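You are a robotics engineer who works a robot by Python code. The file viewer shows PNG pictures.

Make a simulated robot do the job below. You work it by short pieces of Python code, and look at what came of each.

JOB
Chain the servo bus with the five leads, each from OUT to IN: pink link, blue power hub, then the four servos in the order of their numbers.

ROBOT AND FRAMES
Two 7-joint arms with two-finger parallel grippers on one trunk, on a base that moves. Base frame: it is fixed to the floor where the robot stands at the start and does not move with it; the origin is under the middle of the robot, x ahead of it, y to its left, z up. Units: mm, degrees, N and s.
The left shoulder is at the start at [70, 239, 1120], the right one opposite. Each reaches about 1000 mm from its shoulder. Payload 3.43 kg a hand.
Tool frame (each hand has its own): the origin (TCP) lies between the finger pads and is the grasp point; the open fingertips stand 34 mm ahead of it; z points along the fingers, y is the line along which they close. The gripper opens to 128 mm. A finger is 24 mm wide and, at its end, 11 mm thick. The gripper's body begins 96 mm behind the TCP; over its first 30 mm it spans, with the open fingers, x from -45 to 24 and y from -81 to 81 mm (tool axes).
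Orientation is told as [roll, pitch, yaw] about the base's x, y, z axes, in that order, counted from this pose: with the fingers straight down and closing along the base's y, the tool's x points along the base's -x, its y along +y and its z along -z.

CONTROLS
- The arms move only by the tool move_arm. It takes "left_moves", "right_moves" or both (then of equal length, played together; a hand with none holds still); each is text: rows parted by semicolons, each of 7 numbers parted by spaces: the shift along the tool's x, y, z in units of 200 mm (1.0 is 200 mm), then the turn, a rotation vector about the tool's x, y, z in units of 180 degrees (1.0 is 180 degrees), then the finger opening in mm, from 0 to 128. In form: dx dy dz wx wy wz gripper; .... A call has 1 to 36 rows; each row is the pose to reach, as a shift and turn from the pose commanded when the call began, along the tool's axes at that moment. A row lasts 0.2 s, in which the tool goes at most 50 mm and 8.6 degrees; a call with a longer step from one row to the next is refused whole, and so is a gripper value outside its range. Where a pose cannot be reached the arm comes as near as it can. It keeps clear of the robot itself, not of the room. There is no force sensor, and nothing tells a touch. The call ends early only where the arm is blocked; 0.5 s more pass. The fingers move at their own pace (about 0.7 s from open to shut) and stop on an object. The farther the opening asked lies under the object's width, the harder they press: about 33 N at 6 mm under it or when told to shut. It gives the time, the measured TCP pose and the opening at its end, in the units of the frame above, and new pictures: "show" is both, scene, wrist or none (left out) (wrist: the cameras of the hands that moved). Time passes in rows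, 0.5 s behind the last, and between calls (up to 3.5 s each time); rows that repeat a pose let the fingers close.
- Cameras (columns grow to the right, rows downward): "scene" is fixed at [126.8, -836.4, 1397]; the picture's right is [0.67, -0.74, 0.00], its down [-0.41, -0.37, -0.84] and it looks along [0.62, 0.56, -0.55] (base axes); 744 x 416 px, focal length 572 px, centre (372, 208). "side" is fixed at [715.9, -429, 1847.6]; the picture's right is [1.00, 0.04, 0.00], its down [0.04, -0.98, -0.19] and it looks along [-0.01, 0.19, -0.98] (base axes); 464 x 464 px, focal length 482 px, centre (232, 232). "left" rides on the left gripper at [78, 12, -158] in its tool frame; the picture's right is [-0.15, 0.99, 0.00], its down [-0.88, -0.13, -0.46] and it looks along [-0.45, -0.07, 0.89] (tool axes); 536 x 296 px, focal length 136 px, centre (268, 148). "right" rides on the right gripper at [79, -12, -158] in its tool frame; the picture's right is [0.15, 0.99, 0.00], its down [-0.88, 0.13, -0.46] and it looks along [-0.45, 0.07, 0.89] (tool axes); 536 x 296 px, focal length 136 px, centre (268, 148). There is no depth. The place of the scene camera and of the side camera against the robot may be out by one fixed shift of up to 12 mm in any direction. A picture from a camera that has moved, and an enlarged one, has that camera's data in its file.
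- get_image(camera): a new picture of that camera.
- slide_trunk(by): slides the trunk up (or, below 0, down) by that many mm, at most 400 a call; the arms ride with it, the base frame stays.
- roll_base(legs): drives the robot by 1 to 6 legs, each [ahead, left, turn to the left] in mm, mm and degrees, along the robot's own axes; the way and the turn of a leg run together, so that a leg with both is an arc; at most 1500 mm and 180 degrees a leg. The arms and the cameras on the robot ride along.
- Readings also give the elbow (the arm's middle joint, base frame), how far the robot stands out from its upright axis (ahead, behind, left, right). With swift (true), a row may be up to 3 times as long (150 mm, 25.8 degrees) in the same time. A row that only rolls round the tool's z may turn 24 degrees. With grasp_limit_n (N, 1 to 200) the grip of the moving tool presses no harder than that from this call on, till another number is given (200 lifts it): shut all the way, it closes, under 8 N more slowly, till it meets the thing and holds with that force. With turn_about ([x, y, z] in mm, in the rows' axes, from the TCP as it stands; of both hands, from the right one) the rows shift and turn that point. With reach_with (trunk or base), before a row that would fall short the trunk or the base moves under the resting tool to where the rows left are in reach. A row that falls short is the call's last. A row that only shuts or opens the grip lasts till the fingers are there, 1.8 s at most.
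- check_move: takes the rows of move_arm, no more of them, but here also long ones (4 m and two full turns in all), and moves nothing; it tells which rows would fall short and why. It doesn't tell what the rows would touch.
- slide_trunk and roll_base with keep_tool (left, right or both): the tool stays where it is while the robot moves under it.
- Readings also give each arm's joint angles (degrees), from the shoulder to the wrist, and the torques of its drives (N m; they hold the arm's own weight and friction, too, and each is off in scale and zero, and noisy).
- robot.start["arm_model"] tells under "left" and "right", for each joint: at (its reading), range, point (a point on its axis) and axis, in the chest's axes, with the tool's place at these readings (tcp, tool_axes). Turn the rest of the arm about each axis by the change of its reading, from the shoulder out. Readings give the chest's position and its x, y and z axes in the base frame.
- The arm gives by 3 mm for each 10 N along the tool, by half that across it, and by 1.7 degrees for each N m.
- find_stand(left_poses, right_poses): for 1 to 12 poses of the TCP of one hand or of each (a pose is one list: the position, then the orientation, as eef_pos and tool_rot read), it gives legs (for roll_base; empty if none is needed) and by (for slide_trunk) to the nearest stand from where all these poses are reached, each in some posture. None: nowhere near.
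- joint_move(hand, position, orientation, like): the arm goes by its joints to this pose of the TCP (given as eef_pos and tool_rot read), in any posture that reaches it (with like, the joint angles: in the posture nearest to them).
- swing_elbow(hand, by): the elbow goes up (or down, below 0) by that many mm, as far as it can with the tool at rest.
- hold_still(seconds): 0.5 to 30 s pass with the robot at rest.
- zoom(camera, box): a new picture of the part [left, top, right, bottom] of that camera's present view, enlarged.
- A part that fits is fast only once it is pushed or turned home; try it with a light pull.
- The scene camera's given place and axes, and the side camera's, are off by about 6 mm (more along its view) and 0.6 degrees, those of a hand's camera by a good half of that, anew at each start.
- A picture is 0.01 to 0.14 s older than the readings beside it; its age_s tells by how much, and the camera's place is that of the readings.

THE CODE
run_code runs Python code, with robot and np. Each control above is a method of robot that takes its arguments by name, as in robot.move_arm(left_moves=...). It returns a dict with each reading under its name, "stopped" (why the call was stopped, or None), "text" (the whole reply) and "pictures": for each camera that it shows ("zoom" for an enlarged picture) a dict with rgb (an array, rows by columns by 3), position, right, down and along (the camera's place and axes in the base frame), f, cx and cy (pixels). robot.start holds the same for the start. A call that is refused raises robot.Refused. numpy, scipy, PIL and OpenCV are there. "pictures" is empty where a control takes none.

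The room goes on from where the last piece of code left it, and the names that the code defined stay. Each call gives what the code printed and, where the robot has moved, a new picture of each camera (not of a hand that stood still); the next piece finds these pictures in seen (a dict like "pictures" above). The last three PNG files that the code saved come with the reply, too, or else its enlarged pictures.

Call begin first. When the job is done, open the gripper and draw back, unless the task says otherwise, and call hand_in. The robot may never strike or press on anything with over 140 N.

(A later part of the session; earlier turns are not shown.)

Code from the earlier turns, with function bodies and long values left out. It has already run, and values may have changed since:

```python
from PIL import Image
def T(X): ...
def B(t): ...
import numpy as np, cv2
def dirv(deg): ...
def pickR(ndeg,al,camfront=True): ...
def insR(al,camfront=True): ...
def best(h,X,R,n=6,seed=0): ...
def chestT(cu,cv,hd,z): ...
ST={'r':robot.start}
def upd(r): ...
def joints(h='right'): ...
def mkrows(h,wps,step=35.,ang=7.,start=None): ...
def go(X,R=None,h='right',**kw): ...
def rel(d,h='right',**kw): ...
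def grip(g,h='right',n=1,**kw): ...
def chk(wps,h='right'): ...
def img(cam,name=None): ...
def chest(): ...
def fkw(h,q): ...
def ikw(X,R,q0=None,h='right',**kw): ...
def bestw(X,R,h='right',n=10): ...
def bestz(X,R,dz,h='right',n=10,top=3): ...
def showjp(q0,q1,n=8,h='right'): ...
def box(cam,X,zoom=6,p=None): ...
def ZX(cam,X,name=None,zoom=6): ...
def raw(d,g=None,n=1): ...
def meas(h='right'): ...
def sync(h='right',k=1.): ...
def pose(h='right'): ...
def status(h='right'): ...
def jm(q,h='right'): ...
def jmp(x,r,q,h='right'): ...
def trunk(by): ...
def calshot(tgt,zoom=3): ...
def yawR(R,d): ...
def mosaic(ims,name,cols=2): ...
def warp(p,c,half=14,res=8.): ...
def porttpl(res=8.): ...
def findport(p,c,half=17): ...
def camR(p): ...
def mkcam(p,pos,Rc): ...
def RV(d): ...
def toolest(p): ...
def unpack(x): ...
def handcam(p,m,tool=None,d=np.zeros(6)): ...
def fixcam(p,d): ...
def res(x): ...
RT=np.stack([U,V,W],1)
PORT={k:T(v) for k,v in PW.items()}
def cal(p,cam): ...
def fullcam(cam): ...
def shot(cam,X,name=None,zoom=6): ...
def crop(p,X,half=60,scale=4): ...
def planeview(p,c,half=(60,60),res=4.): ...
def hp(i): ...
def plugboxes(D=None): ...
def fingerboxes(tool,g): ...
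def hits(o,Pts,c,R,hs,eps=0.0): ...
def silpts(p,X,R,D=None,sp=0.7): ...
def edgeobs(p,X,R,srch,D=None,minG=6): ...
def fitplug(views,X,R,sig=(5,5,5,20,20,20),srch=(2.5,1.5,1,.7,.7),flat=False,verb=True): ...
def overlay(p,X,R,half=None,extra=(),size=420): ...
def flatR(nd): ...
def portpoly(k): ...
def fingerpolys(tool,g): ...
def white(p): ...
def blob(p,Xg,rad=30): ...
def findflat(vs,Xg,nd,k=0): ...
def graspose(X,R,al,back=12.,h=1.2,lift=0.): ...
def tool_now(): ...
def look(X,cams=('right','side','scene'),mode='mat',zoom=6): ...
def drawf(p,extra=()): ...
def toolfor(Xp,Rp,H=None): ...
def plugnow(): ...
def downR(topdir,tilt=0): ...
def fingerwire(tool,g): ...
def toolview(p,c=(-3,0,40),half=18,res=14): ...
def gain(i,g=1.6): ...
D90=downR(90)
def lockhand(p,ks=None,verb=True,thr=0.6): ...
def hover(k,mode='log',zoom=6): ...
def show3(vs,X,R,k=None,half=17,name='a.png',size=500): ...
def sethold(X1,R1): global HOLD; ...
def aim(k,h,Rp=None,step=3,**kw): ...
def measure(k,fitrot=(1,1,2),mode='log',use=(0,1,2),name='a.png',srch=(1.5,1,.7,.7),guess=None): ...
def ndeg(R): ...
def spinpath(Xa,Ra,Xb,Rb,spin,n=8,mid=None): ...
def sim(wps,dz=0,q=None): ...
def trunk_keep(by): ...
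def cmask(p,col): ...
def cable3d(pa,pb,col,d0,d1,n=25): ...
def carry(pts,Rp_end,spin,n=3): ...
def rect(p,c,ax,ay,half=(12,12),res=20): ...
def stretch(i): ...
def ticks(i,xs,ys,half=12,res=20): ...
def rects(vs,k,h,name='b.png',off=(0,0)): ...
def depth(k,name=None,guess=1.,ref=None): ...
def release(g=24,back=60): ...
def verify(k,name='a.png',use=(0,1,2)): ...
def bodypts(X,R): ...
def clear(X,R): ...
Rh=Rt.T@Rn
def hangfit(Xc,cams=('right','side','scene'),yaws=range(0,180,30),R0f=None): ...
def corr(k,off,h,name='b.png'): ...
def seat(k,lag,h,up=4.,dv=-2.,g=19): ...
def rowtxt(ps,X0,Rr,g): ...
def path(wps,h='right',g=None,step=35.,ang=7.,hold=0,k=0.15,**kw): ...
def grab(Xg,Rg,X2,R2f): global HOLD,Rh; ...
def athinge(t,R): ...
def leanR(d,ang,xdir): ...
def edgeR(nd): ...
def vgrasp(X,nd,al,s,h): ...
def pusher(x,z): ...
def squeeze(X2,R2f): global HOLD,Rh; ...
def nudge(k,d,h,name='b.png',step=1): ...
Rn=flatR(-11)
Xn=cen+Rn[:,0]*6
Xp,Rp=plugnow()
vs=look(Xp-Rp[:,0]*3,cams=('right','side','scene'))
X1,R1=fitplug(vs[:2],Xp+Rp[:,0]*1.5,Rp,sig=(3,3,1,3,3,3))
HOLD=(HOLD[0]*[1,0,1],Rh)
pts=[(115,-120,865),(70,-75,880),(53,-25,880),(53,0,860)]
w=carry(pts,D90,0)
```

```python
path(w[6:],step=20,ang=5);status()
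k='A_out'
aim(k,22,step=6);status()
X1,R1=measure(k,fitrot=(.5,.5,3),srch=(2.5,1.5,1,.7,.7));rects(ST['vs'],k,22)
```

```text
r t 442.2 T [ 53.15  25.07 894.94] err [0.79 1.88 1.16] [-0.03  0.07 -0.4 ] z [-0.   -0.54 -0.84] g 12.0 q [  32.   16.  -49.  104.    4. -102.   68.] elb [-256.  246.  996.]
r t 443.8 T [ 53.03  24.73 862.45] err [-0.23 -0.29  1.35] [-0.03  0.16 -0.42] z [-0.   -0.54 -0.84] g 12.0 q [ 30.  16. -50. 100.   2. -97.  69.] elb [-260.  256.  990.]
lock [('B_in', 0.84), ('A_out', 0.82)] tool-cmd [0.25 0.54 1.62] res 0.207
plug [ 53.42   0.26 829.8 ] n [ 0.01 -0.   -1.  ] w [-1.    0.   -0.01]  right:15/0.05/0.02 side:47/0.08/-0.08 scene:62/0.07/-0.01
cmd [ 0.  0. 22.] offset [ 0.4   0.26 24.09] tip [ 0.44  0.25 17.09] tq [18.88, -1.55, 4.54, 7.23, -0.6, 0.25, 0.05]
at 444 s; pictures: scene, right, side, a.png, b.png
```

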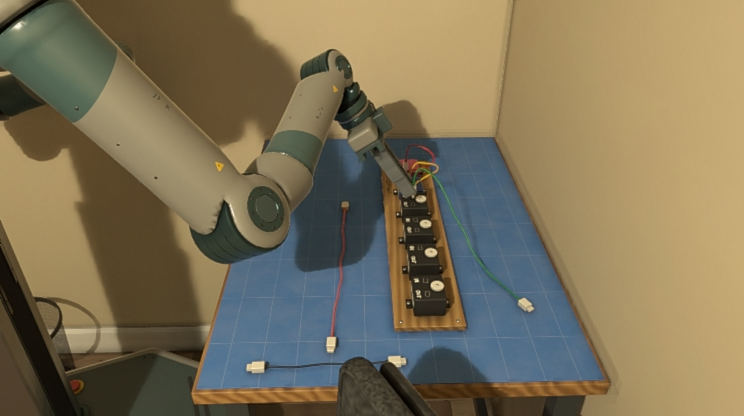

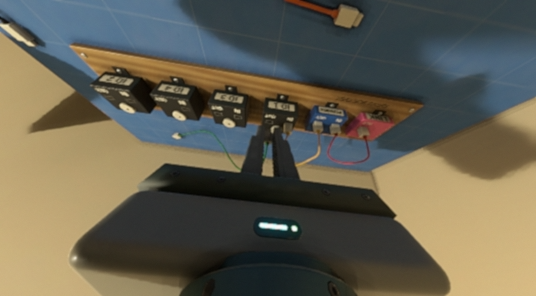

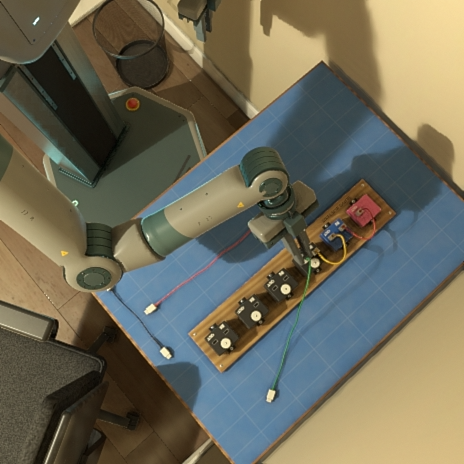

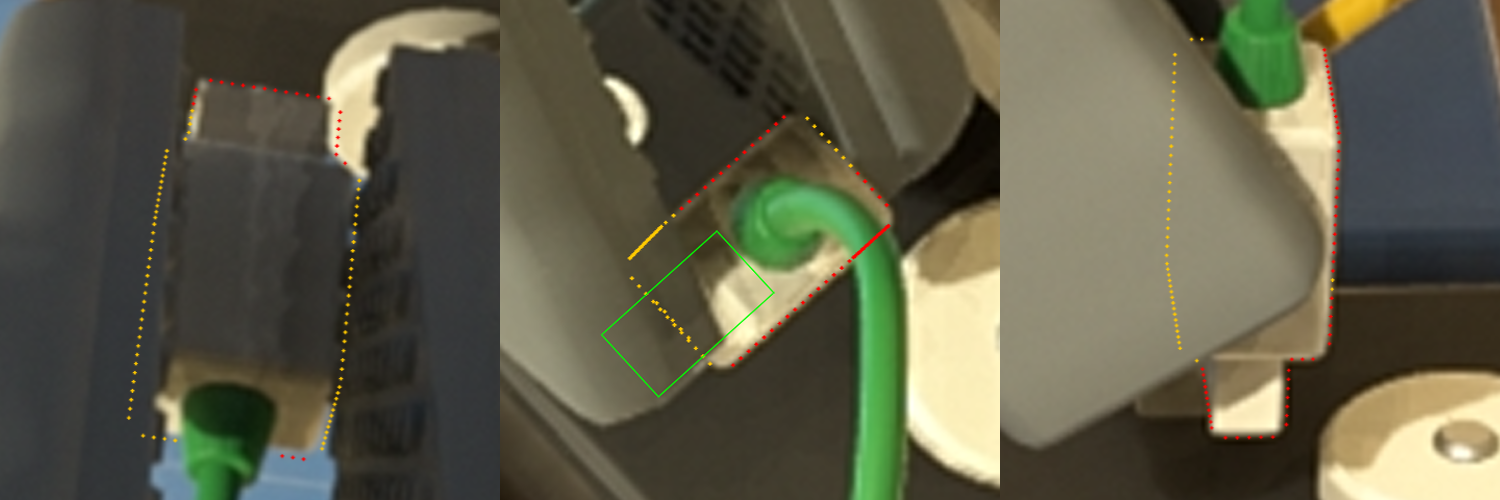

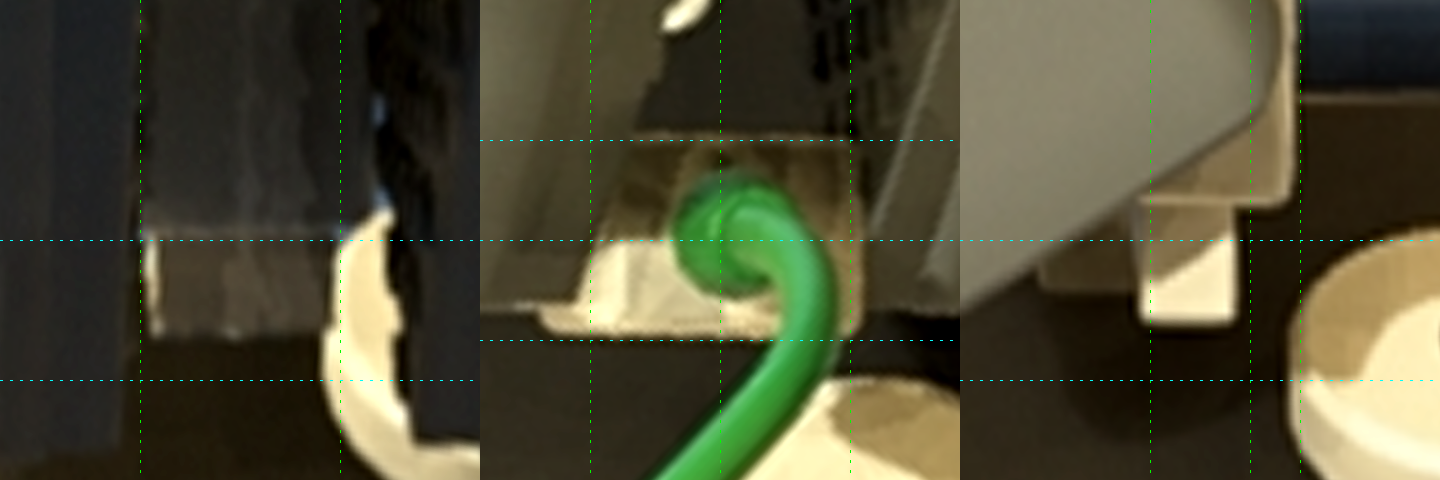

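```python
Xp,Rp=plugnow();sethold(B(PORT[k]+[0.4,0.26,23.5]),Rp)
aim(k,10);status()
X1,R1=measure(k,fitrot=(.5,.5,3),srch=(2.5,1.5,1,.7,.7));rects(ST['vs'],k,10)
```

```text
r t 445.4 T [ 52.63  24.47 848.95] err [-0.9   0.29  0.05] [ 0.07  0.16 -0.42] z [-0.   -0.54 -0.84] g 12.0 q [ 30.  16. -51.  98.   2. -95.  70.] elb [-263.  261.  993.]
lock [('B_in', 0.82)] tool-cmd [ 0.36 -0.52  0.74] res 0.033
plug [ 52.96  -0.69 815.73] n [-0.02  0.01 -1.  ] w [-1.    0.    0.02]  right:21/0.16/0.02 side:55/0.09/-0.09 scene:55/0.07/0.06
cmd [ 0.  0. 10.] offset [-0.06 -0.69 10.02] tip [-0.2  -0.65  3.02] tq [19.24, -1.08, 4.98, 8.17, -0.64, 0.19, 0.02]
at 445 s; pictures: scene, right, side, a.png, b.png
```

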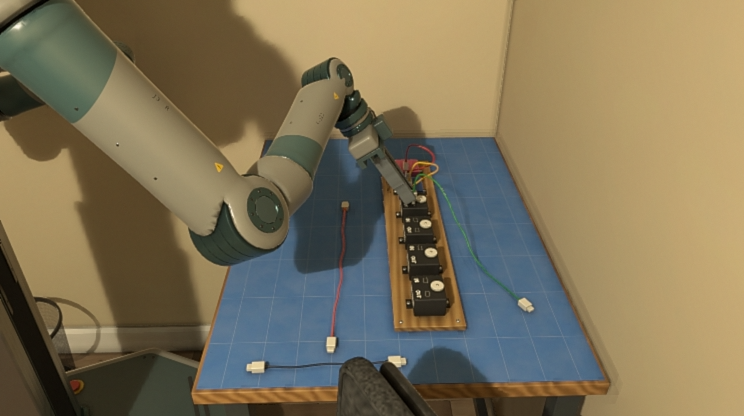

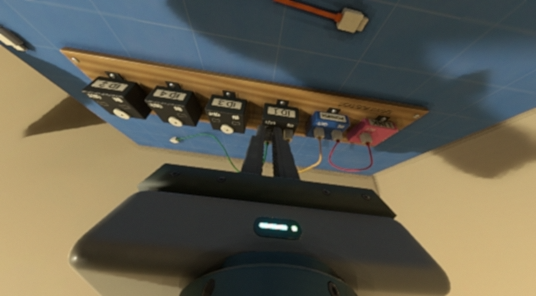

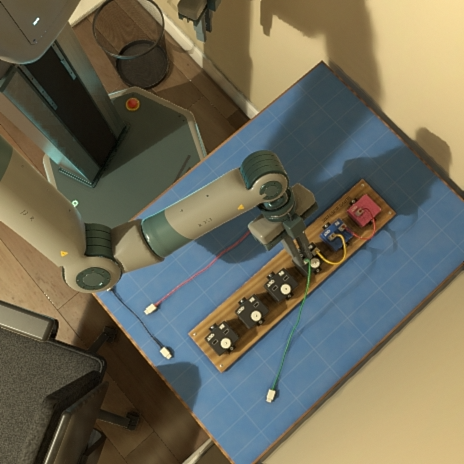

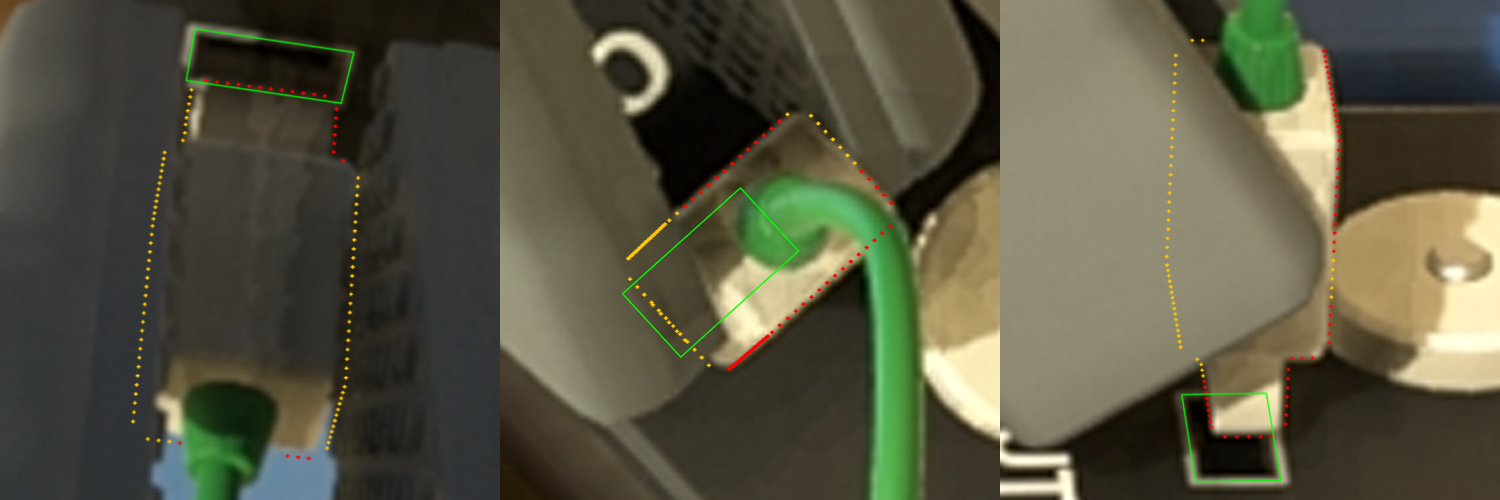

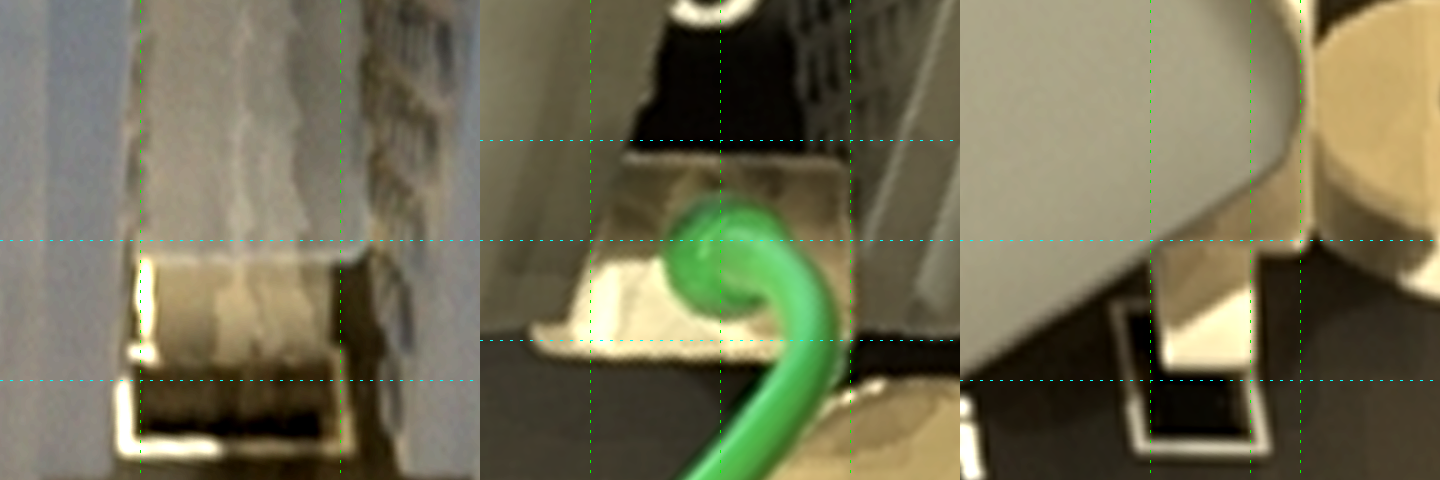

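```python
corr(k,[-0.1,-0.6,10.3],8);status()
```

```text
lock [('B_in', 0.81)] tool-cmd [-0.46 -0.63  1.06] res 0.027
r t 446.0 T [ 52.73  25.07 846.65] err [-1.02  0.26  0.25] [ 0.07  0.16 -0.42] z [-0.   -0.54 -0.84] g 12.0 q [ 30.  16. -51.  98.   2. -95.  70.] elb [-264.  256.  987.]
at 446 s; pictures: scene, side, b.png
```

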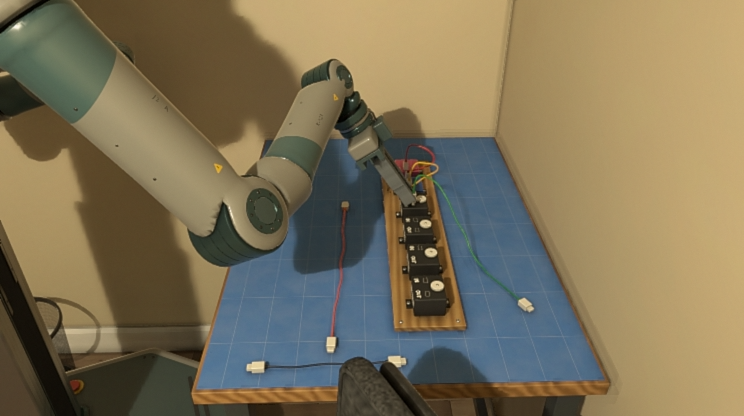

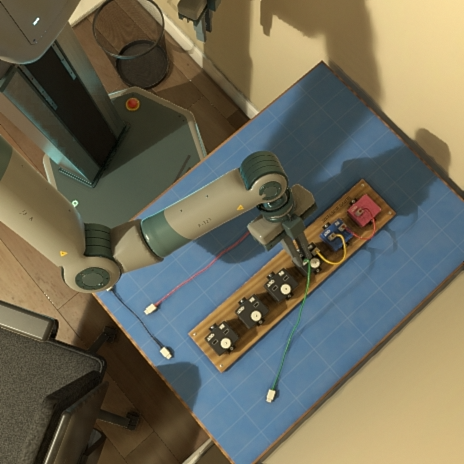

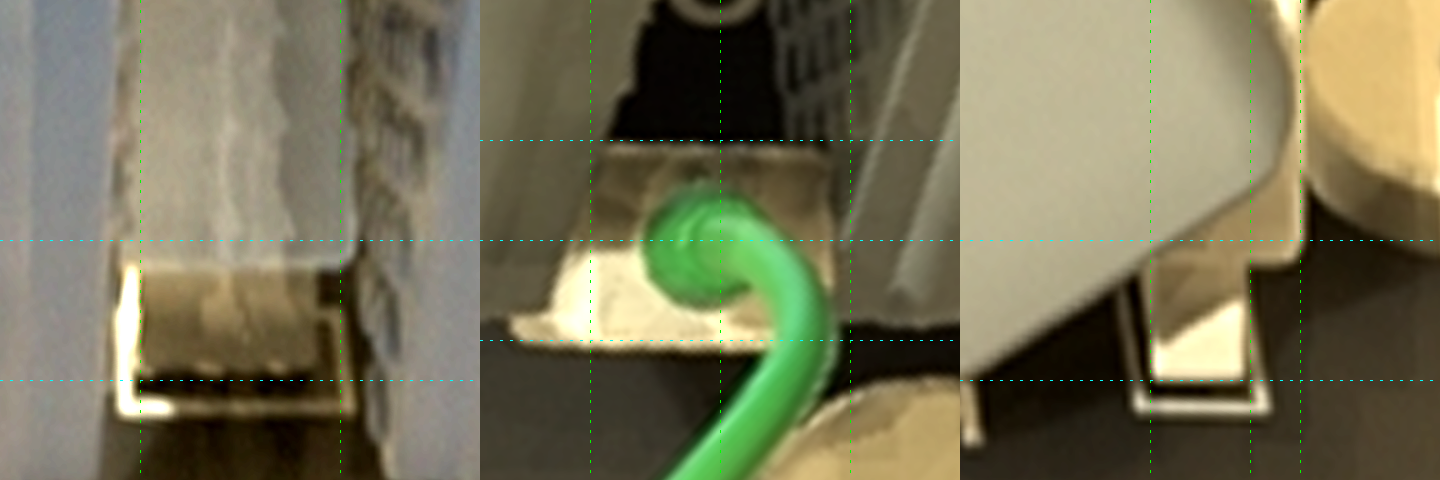

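```python
nudge(k,[0.8,0.1,0],8);status()
```

```text
lock [('B_in', 0.82)] tool-cmd [ 0.53 -0.79  0.79] res 0.018
tq [19.54, -2.52, 3.85, 8.04, -0.4, 0.24, 0.04]
r t 446.6 T [ 53.53  25.17 846.65] err [-0.89 -0.03  0.45] [-0.03  0.25 -0.37] z [-0.   -0.54 -0.84] g 12.0 q [ 30.  16. -51.  98.   2. -95.  70.] elb [-264.  257.  988.]
at 447 s; pictures: scene, side, b.png
```

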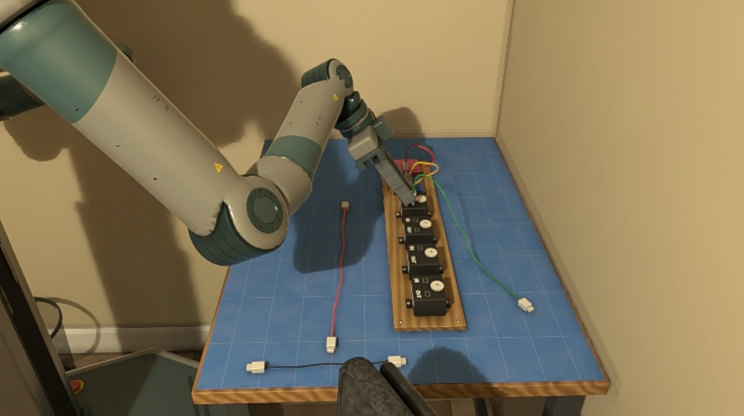

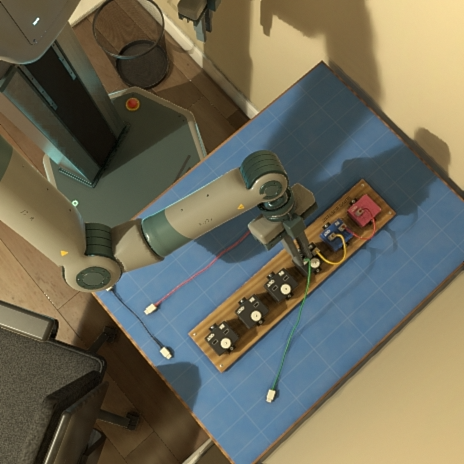

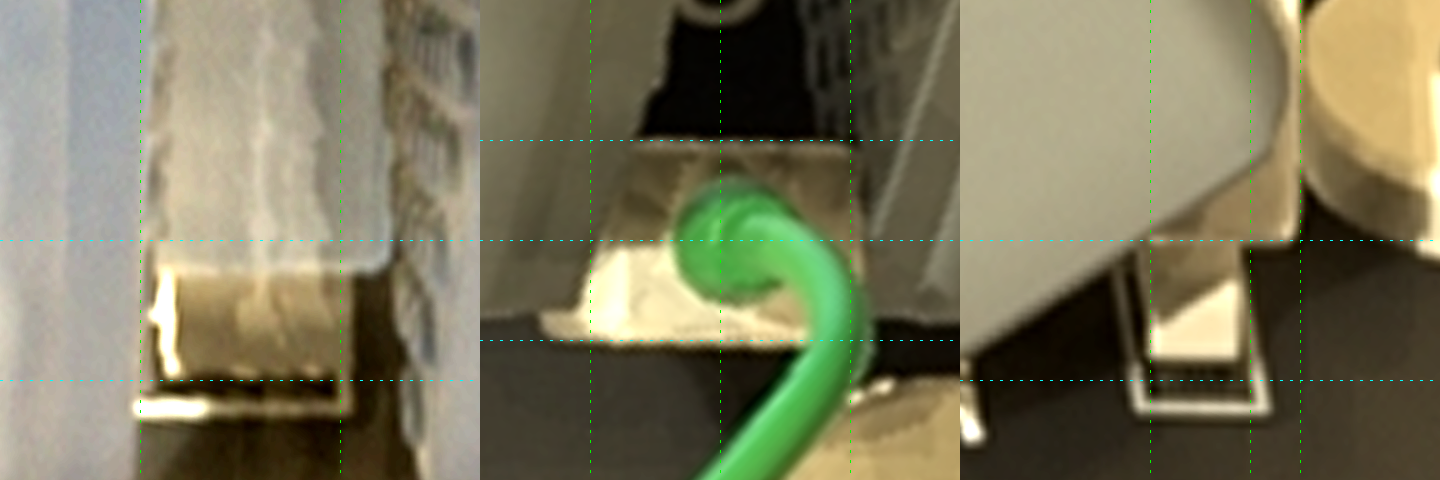

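```python
nudge(k,[-0.4,0,-0.7],7.5);status()
```

```text
lock [('B_in', 0.82)] tool-cmd [ 0.92 -0.46  0.97] res 0.024
tq [16.79, -1.22, 3.86, 6.81, -0.28, 0.02, 0.03]
r t 447.6 T [ 53.13  25.17 845.95] err [ 1.57 -0.33  1.05] [-0.13  0.16 -0.32] z [-0.   -0.54 -0.84] g 12.0 q [ 30.  16. -51.  98.   2. -94.  70.] elb [-263.  259.  989.]
at 448 s; pictures: scene, side, b.png
```

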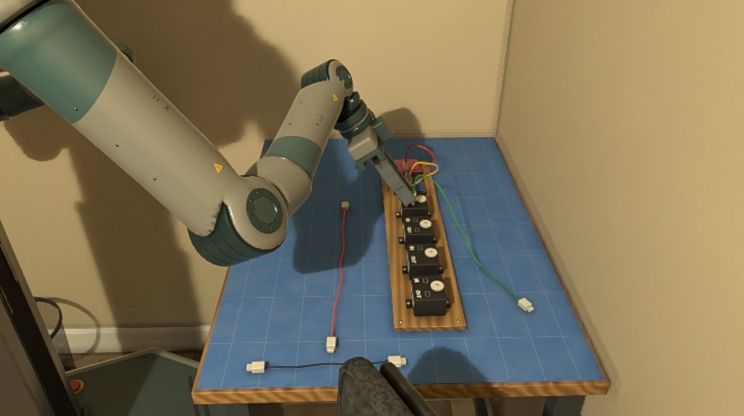

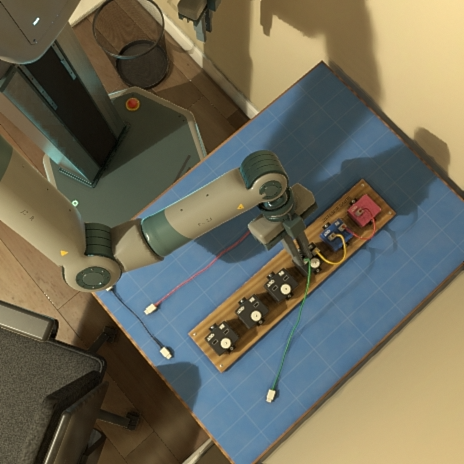

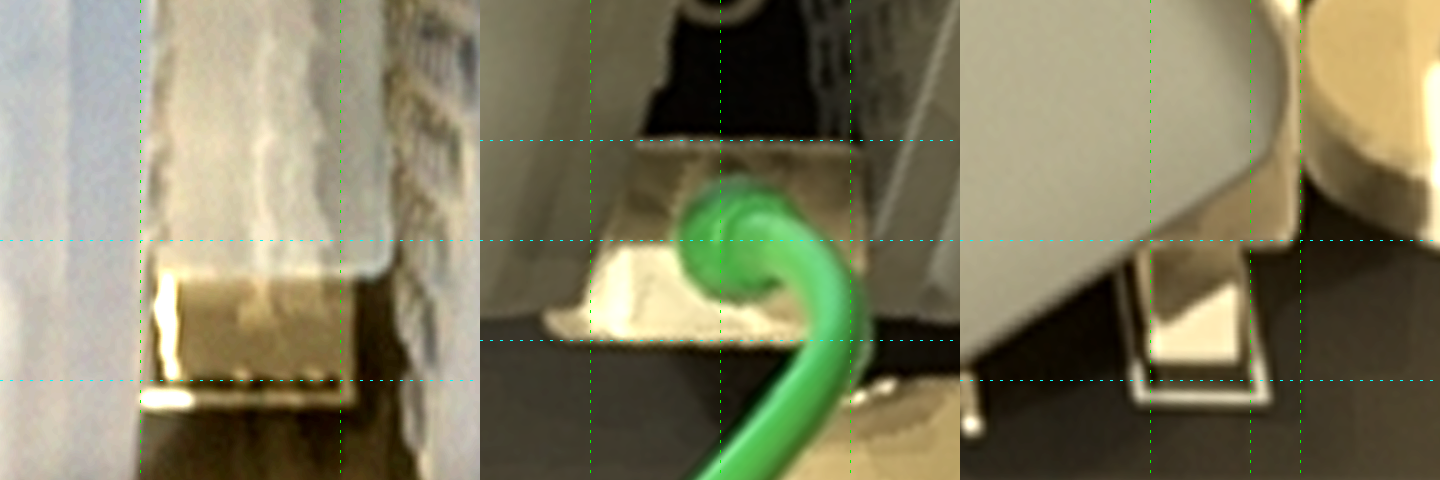

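```python
nudge(k,[-0.5,0,0],7.5);status()
```

```text
lock [('B_in', 0.83)] tool-cmd [ 1.22 -0.37  0.63] res 0.015
tq [17.26, -0.67, 3.99, 7.04, -0.06, -0.2, 0.11]
r t 447.9 T [ 52.63  25.17 845.95] err [ 1.93 -0.33  0.65] [-0.13  0.16 -0.32] z [-0.   -0.54 -0.84] g 12.0 q [ 30.  16. -51.  98.   2. -94.  70.] elb [-263.  259.  989.]
at 448 s; pictures: scene, side, b.png
```

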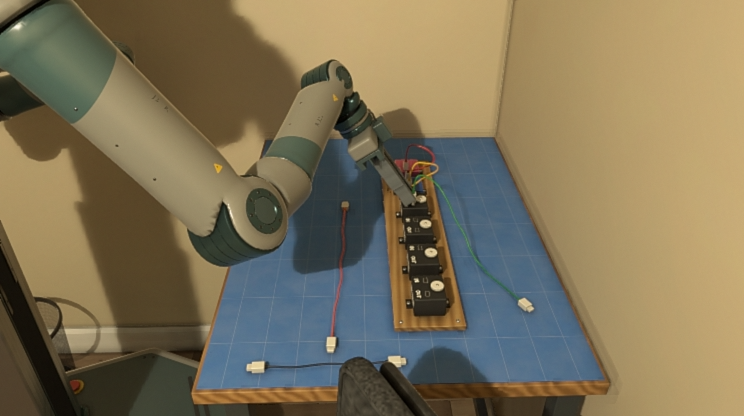

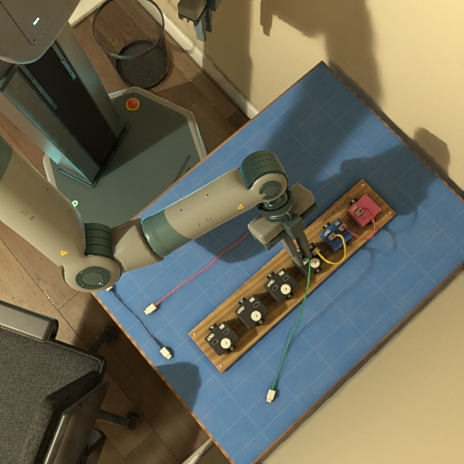

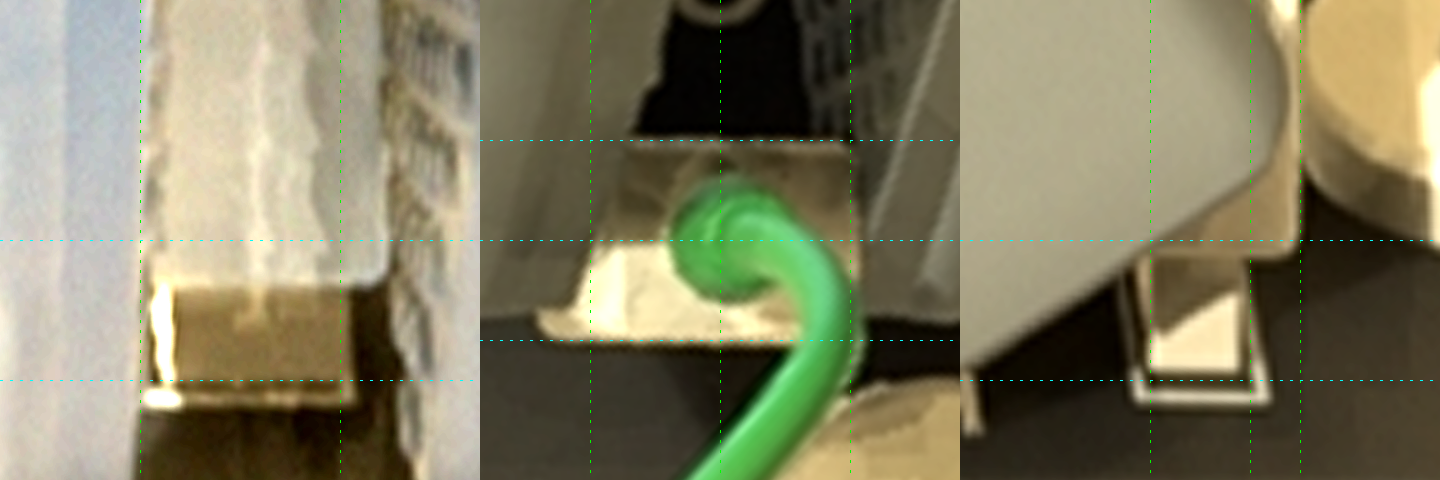

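```python
nudge(k,[-0.2,0,-4],3.5);status()
```

```text
lock [('B_in', 0.76)] tool-cmd [ 0.69 -1.09  2.51] res 0.078
tq [13.8, -1.32, 2.27, 5.45, 0.7, -0.33, 0.01]
r t 449.1 T [ 52.43  25.17 841.95] err [-0.14 -0.11  2.55] [-0.43  0.08 -0.37] z [-0.   -0.54 -0.84] g 12.0 q [ 30.  16. -51.  98.   1. -94.  70.] elb [-267.  262.  986.]
at 449 s; pictures: scene, side, b.png
```

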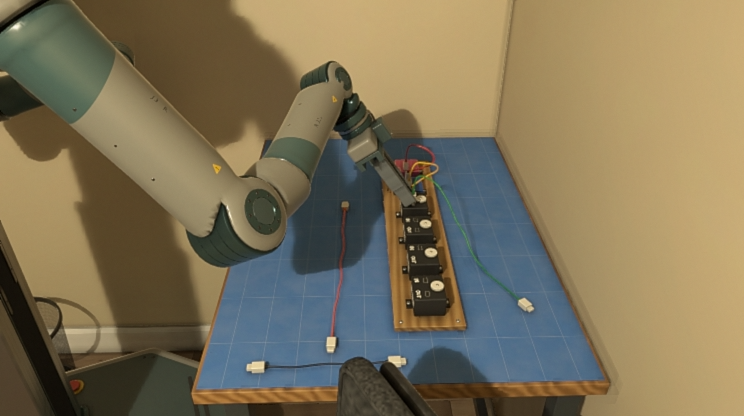

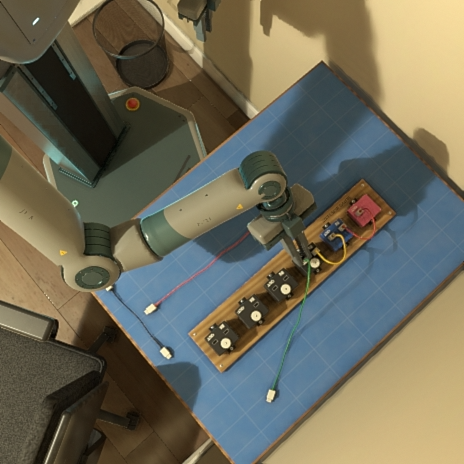

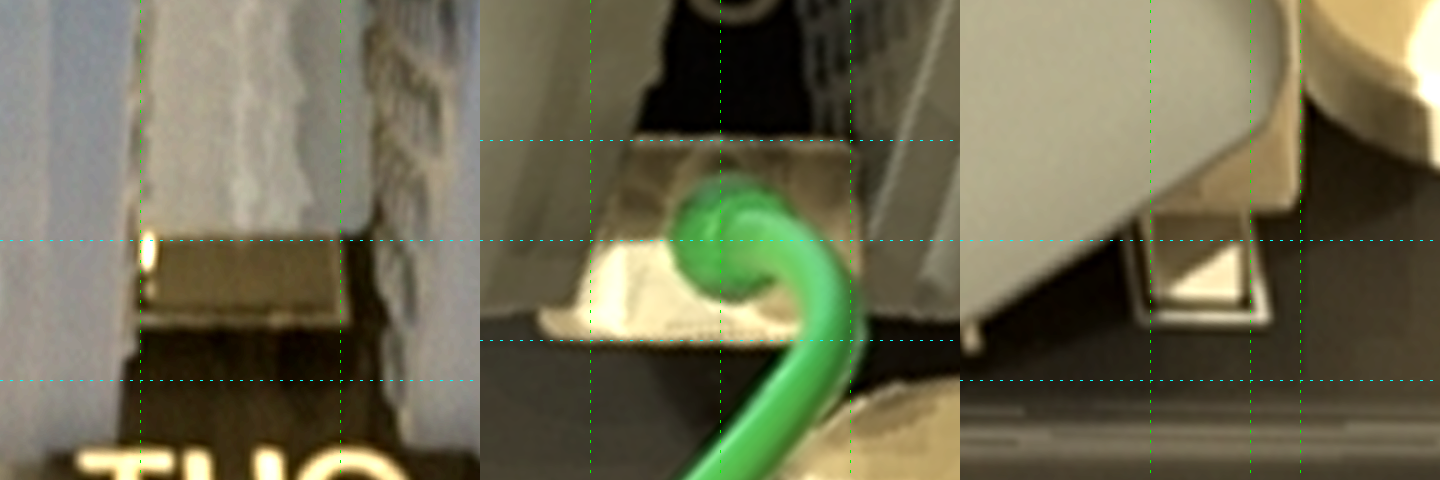

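```python
nudge(k,[0,0,-6],0,step=1.5);status()
```

```text
lock [('B_in', 0.72)] tool-cmd [ 0.26 -1.41  4.4 ] res 0.099
tq [11.44, -1.58, 2.42, 4.49, 1.23, -0.41, 0.08]
r t 450.0 T [ 52.43  25.17 835.95] err [-0.22 -0.04  6.65] [-0.43  0.08 -0.37] z [-0.   -0.54 -0.84] g 12.0 q [ 30.  16. -51.  97.   1. -93.  70.] elb [-267.  262.  987.]
at 450 s; pictures: scene, right, side, b.png
```

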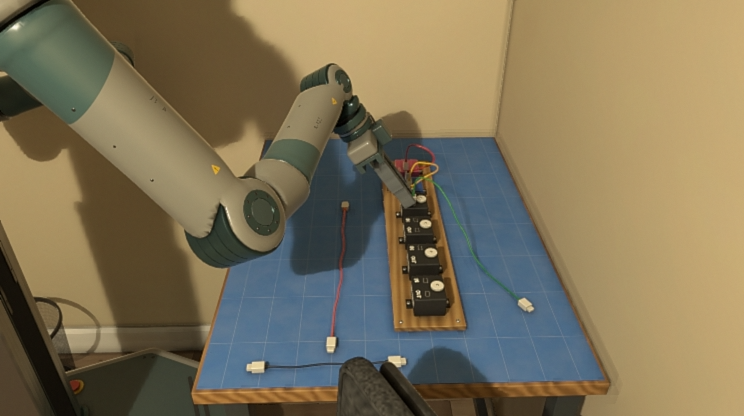

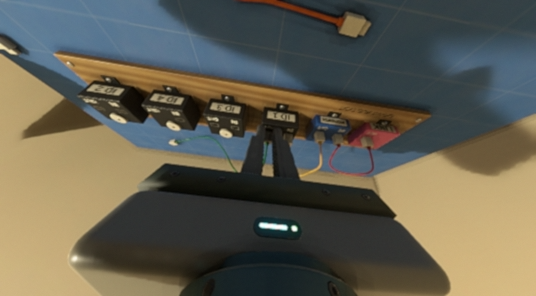

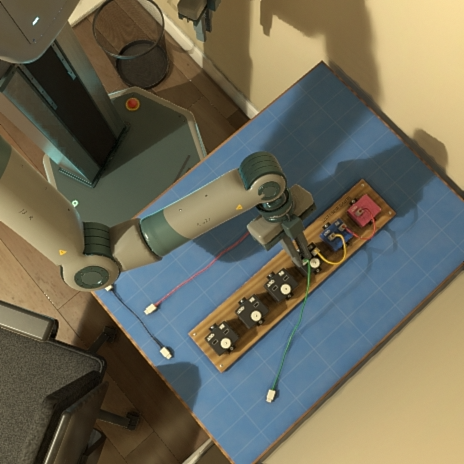

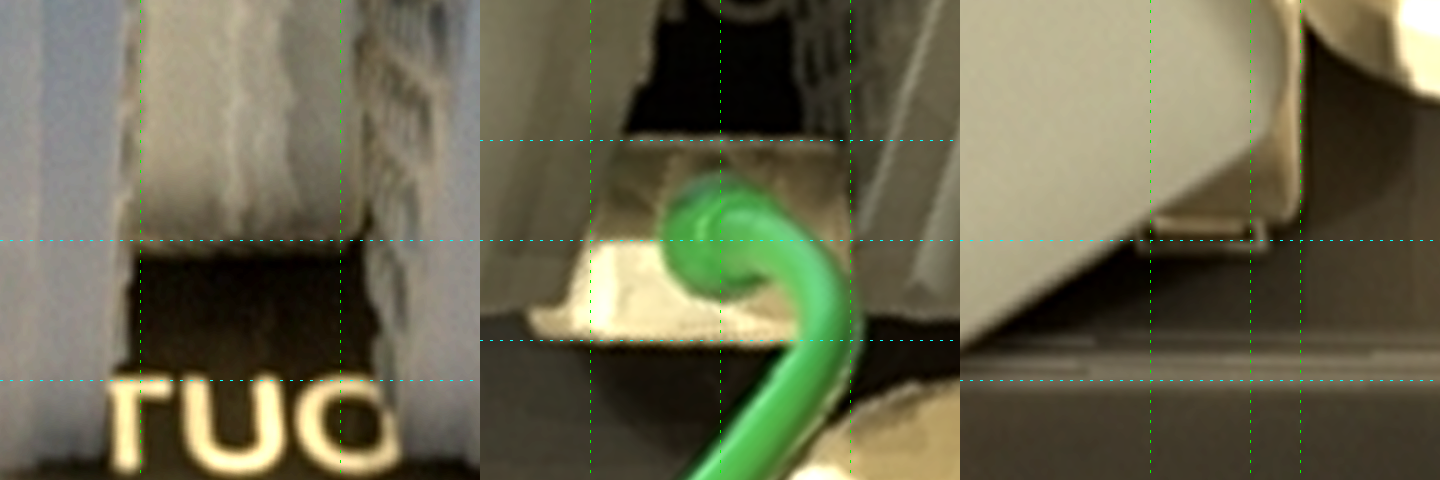

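```python
seat(k,4,1.8,up=5,dv=-3)
```

```text
no ports
tq [12.04, -2.72, 1.79, 2.78, 1.32, 1.05, 0.04] lag [-0.04  1.69  7.75]
lock [('B_in', 0.89)] tool-cmd [ 0.85  0.81 -1.47] res 0.06
tq [25.13, -2.9, 6.85, 11.25, -1.89, 0.98, 0.05] lag [-0.26  2.04 -2.35]
r t 457.6 T [ 52.43  22.17 845.35] err [-0.26  2.04 -2.35] [ 0.47  0.33 -0.43] z [-0.   -0.54 -0.84] g 11.9 q [ 30.  16. -50.  97.   2. -94.  69.] elb [-265.  257.  988.]
at 458 s; pictures: scene, side, a.png, b.png
```

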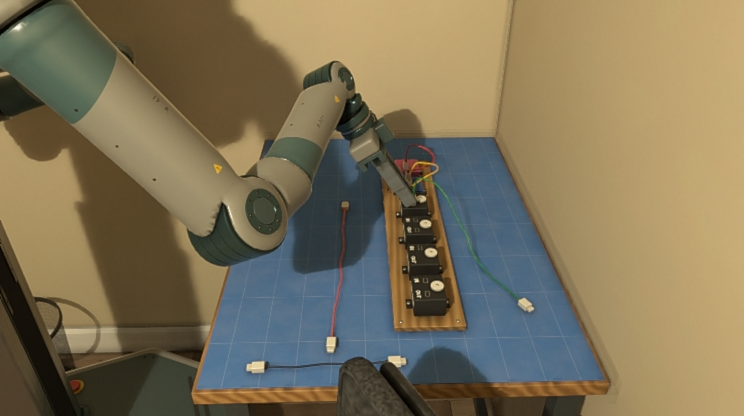

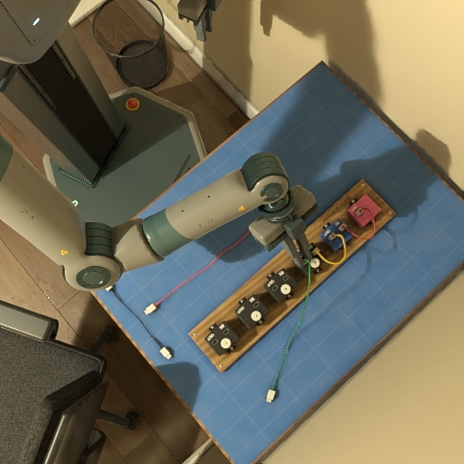

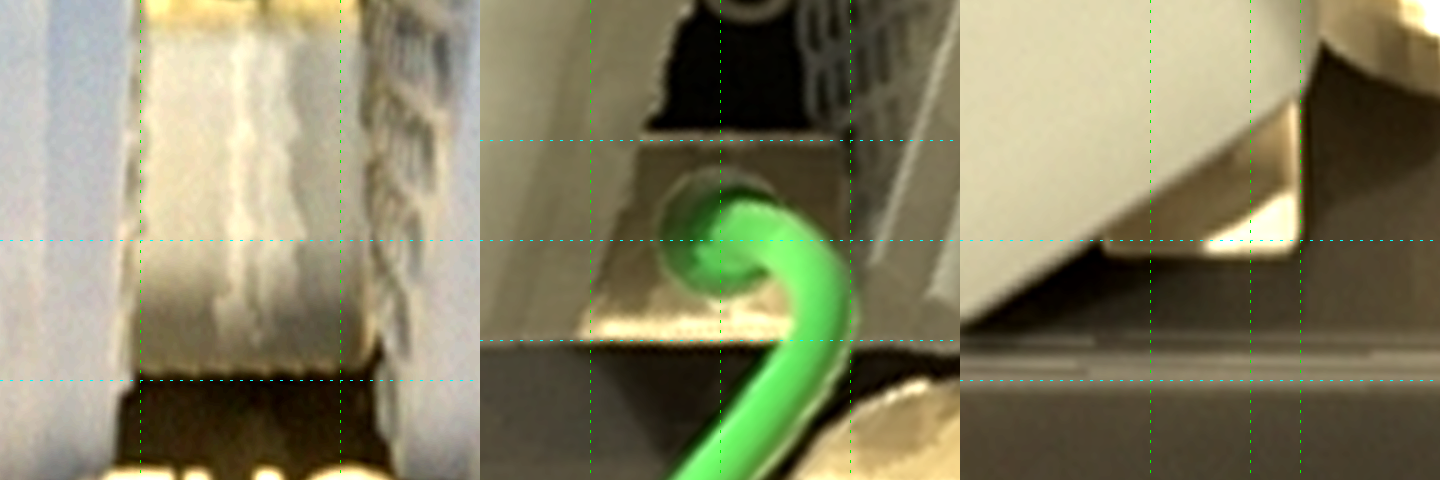

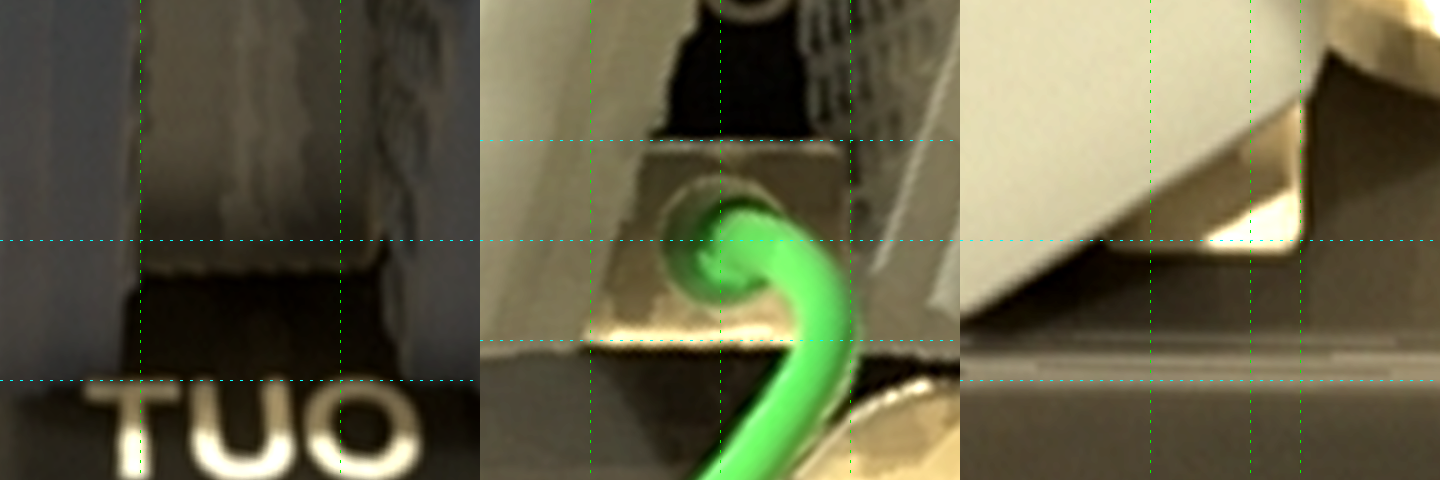

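```python
rel([0,1.5,0],step=1,k=0)
release(g=20)
verify('A_out')
v2=look(B([-195,-160,765]),cams=('side','scene'))
mosaic([v2[0]['rgb'],v2[1]['rgb']],'b.png')
```

```text
r t 462.4 T [ 52.36  56.47 898.76] err [-0.48  0.84  0.44] [-0.11  0.14 -0.19] z [-0.   -0.54 -0.84] g 20.1 q [  30.   16.  -50.  108.    2. -105.   70.] elb [-263.  255.  989.]
lock [('B_in', 0.85)] tool-cmd [0.19 0.33 0.1 ] res 0.003
plug [ 53.1   -0.02 806.63] n [-0.   -0.01 -1.  ] w [-1.    0.01 -0.  ]  right:64/0.11/-0.05 side:95/0.01/-0.01 scene:78/0.10/-0.10
A_out [ 0.08 -0.02  0.92]
at 462 s; pictures: scene, right, side, a.png, b.png
```

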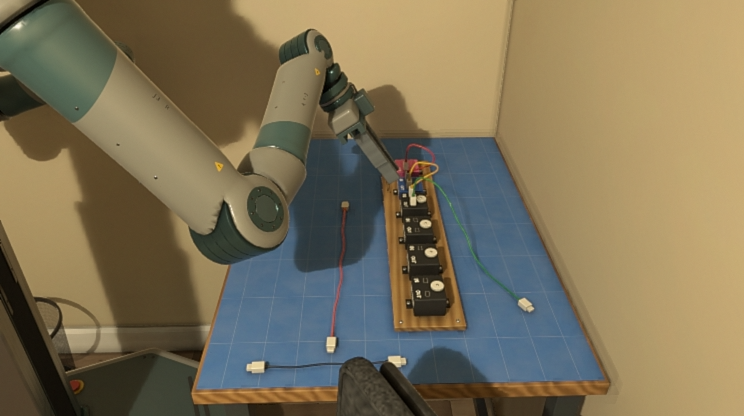

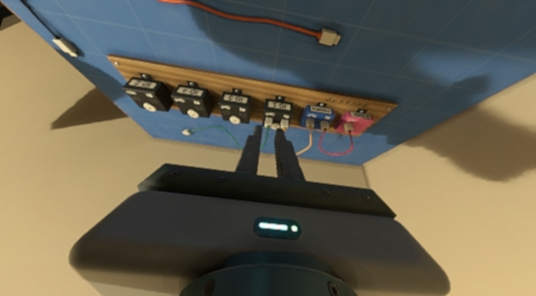

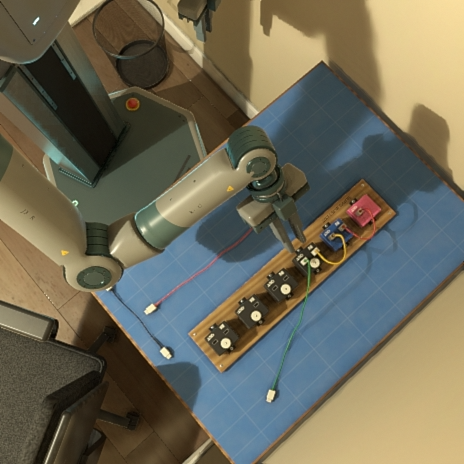

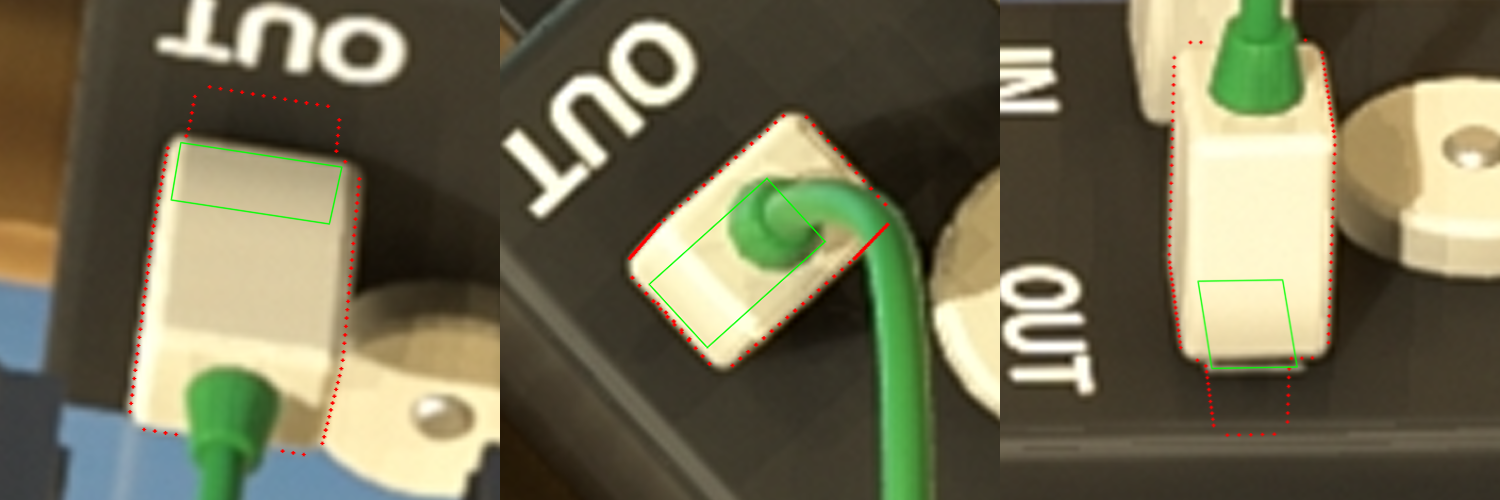

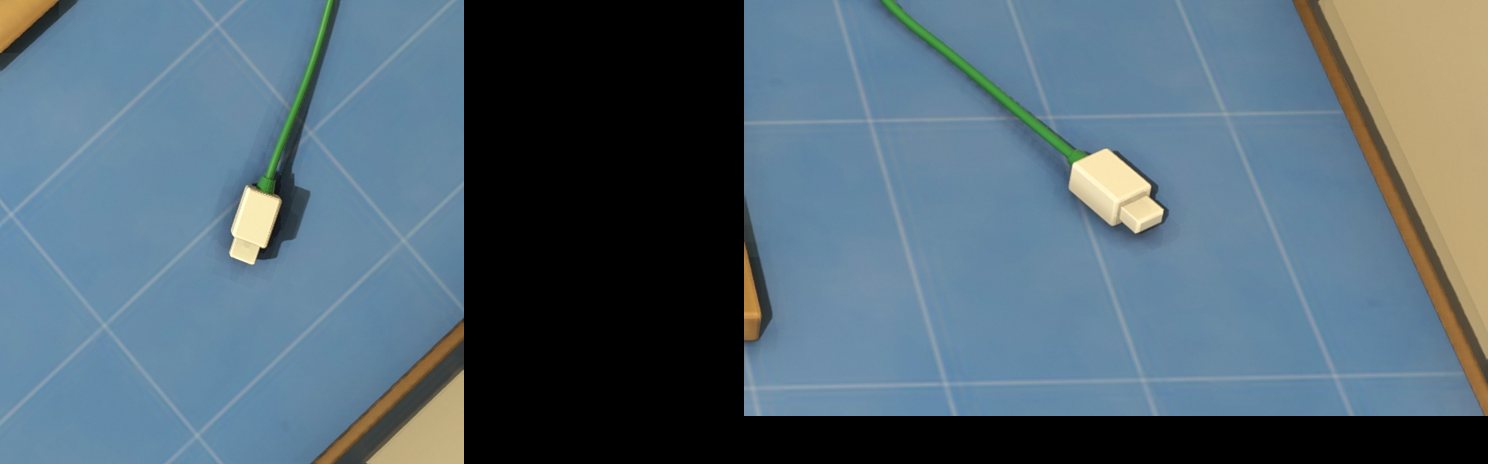

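```python
X,R=pose()
Xg=B([52.8,22.7,844.0])
go(Xg-R[:,2]*25,R,step=10,k=0);go(Xg,R,step=4,k=0);grip(0);status()
ims=[]
def dep(k,tag=''):
    vs,_,_=hover(k);rects(vs,k,0,'t.png');im=np.array(Image.open('t.png'))[140:340,960:1440,:3].copy()
    cv2.putText(im,tag,(5,20),0,.6,(0,255,0),2);ims.append(im);print(tag,'tq',ST['r']['right_joint torques'],'lag',((meas()[0]-pose()[0])@RT).round(1))
dep(k,'gripped')
rel([0,0,-5],step=1.5,k=0);dep(k,'-5')
rel([0,0,-3],step=1.5,k=0);dep(k,'-8')
rel([0,0,-3],step=1.5,k=0);dep(k,'-11')
rel([0,0,8],step=1.5,k=0);dep(k,'-3')
rel([0,0,2],step=1,k=0);dep(k,'-1')
mosaic(ims,'b.png',3)
```

```text
r t 466.1 T [ 52.8  22.7 844. ] err [ 2.03 -0.19  0.6 ] [-0.11  0.22 -0.24] z [-0.   -0.54 -0.84] g 12.1 q [ 30.  16. -51.  97.   2. -94.  70.] elb [-264.  257.  986.]
lock [('B_in', 0.83)] tool-cmd [ 1.42 -0.04  0.33] res 0.006
gripped tq [19.16, -2.58, 4.75, 8.16, -0.37, 0.21, 0.03] lag [ 2.  -0.2  0.6]
lock [('B_in', 0.73)] tool-cmd [ 1.2  -0.82  3.85] res 0.099
-5 tq [15.29, -1.18, 3.04, 5.24, 0.52, 0.69, 0.07] lag [0.8 1.1 5.2]
lock [('B_in', 0.65)] tool-cmd [ 1.   -1.37  6.1 ] res 0.153
-8 tq [13.4, -3.08, 1.53, 3.2, 1.26, 0.87, 0.12] lag [0.7 1.3 8. ]
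no ports
-11 tq [9.11, -2.59, 0.82, 2.3, 2.74, 1.11, -0.02] lag [ 0.5  1.5 10.7]
lock [('B_in', 0.78)] tool-cmd [ 0.84 -0.58  1.94] res 0.045
-3 tq [15.81, -1.6, 3.73, 6.42, 0.41, 0.16, 0.0] lag [0.4 1.  2.9]
lock [('B_in', 0.83)] tool-cmd [ 0.96 -0.17  0.3 ] res 0.03
-1 tq [16.79, -0.83, 4.44, 7.3, 0.12, -0.2, 0.05] lag [0.3 0.9 1. ]
at 471 s; pictures: scene, right, side, t.png, b.png
```

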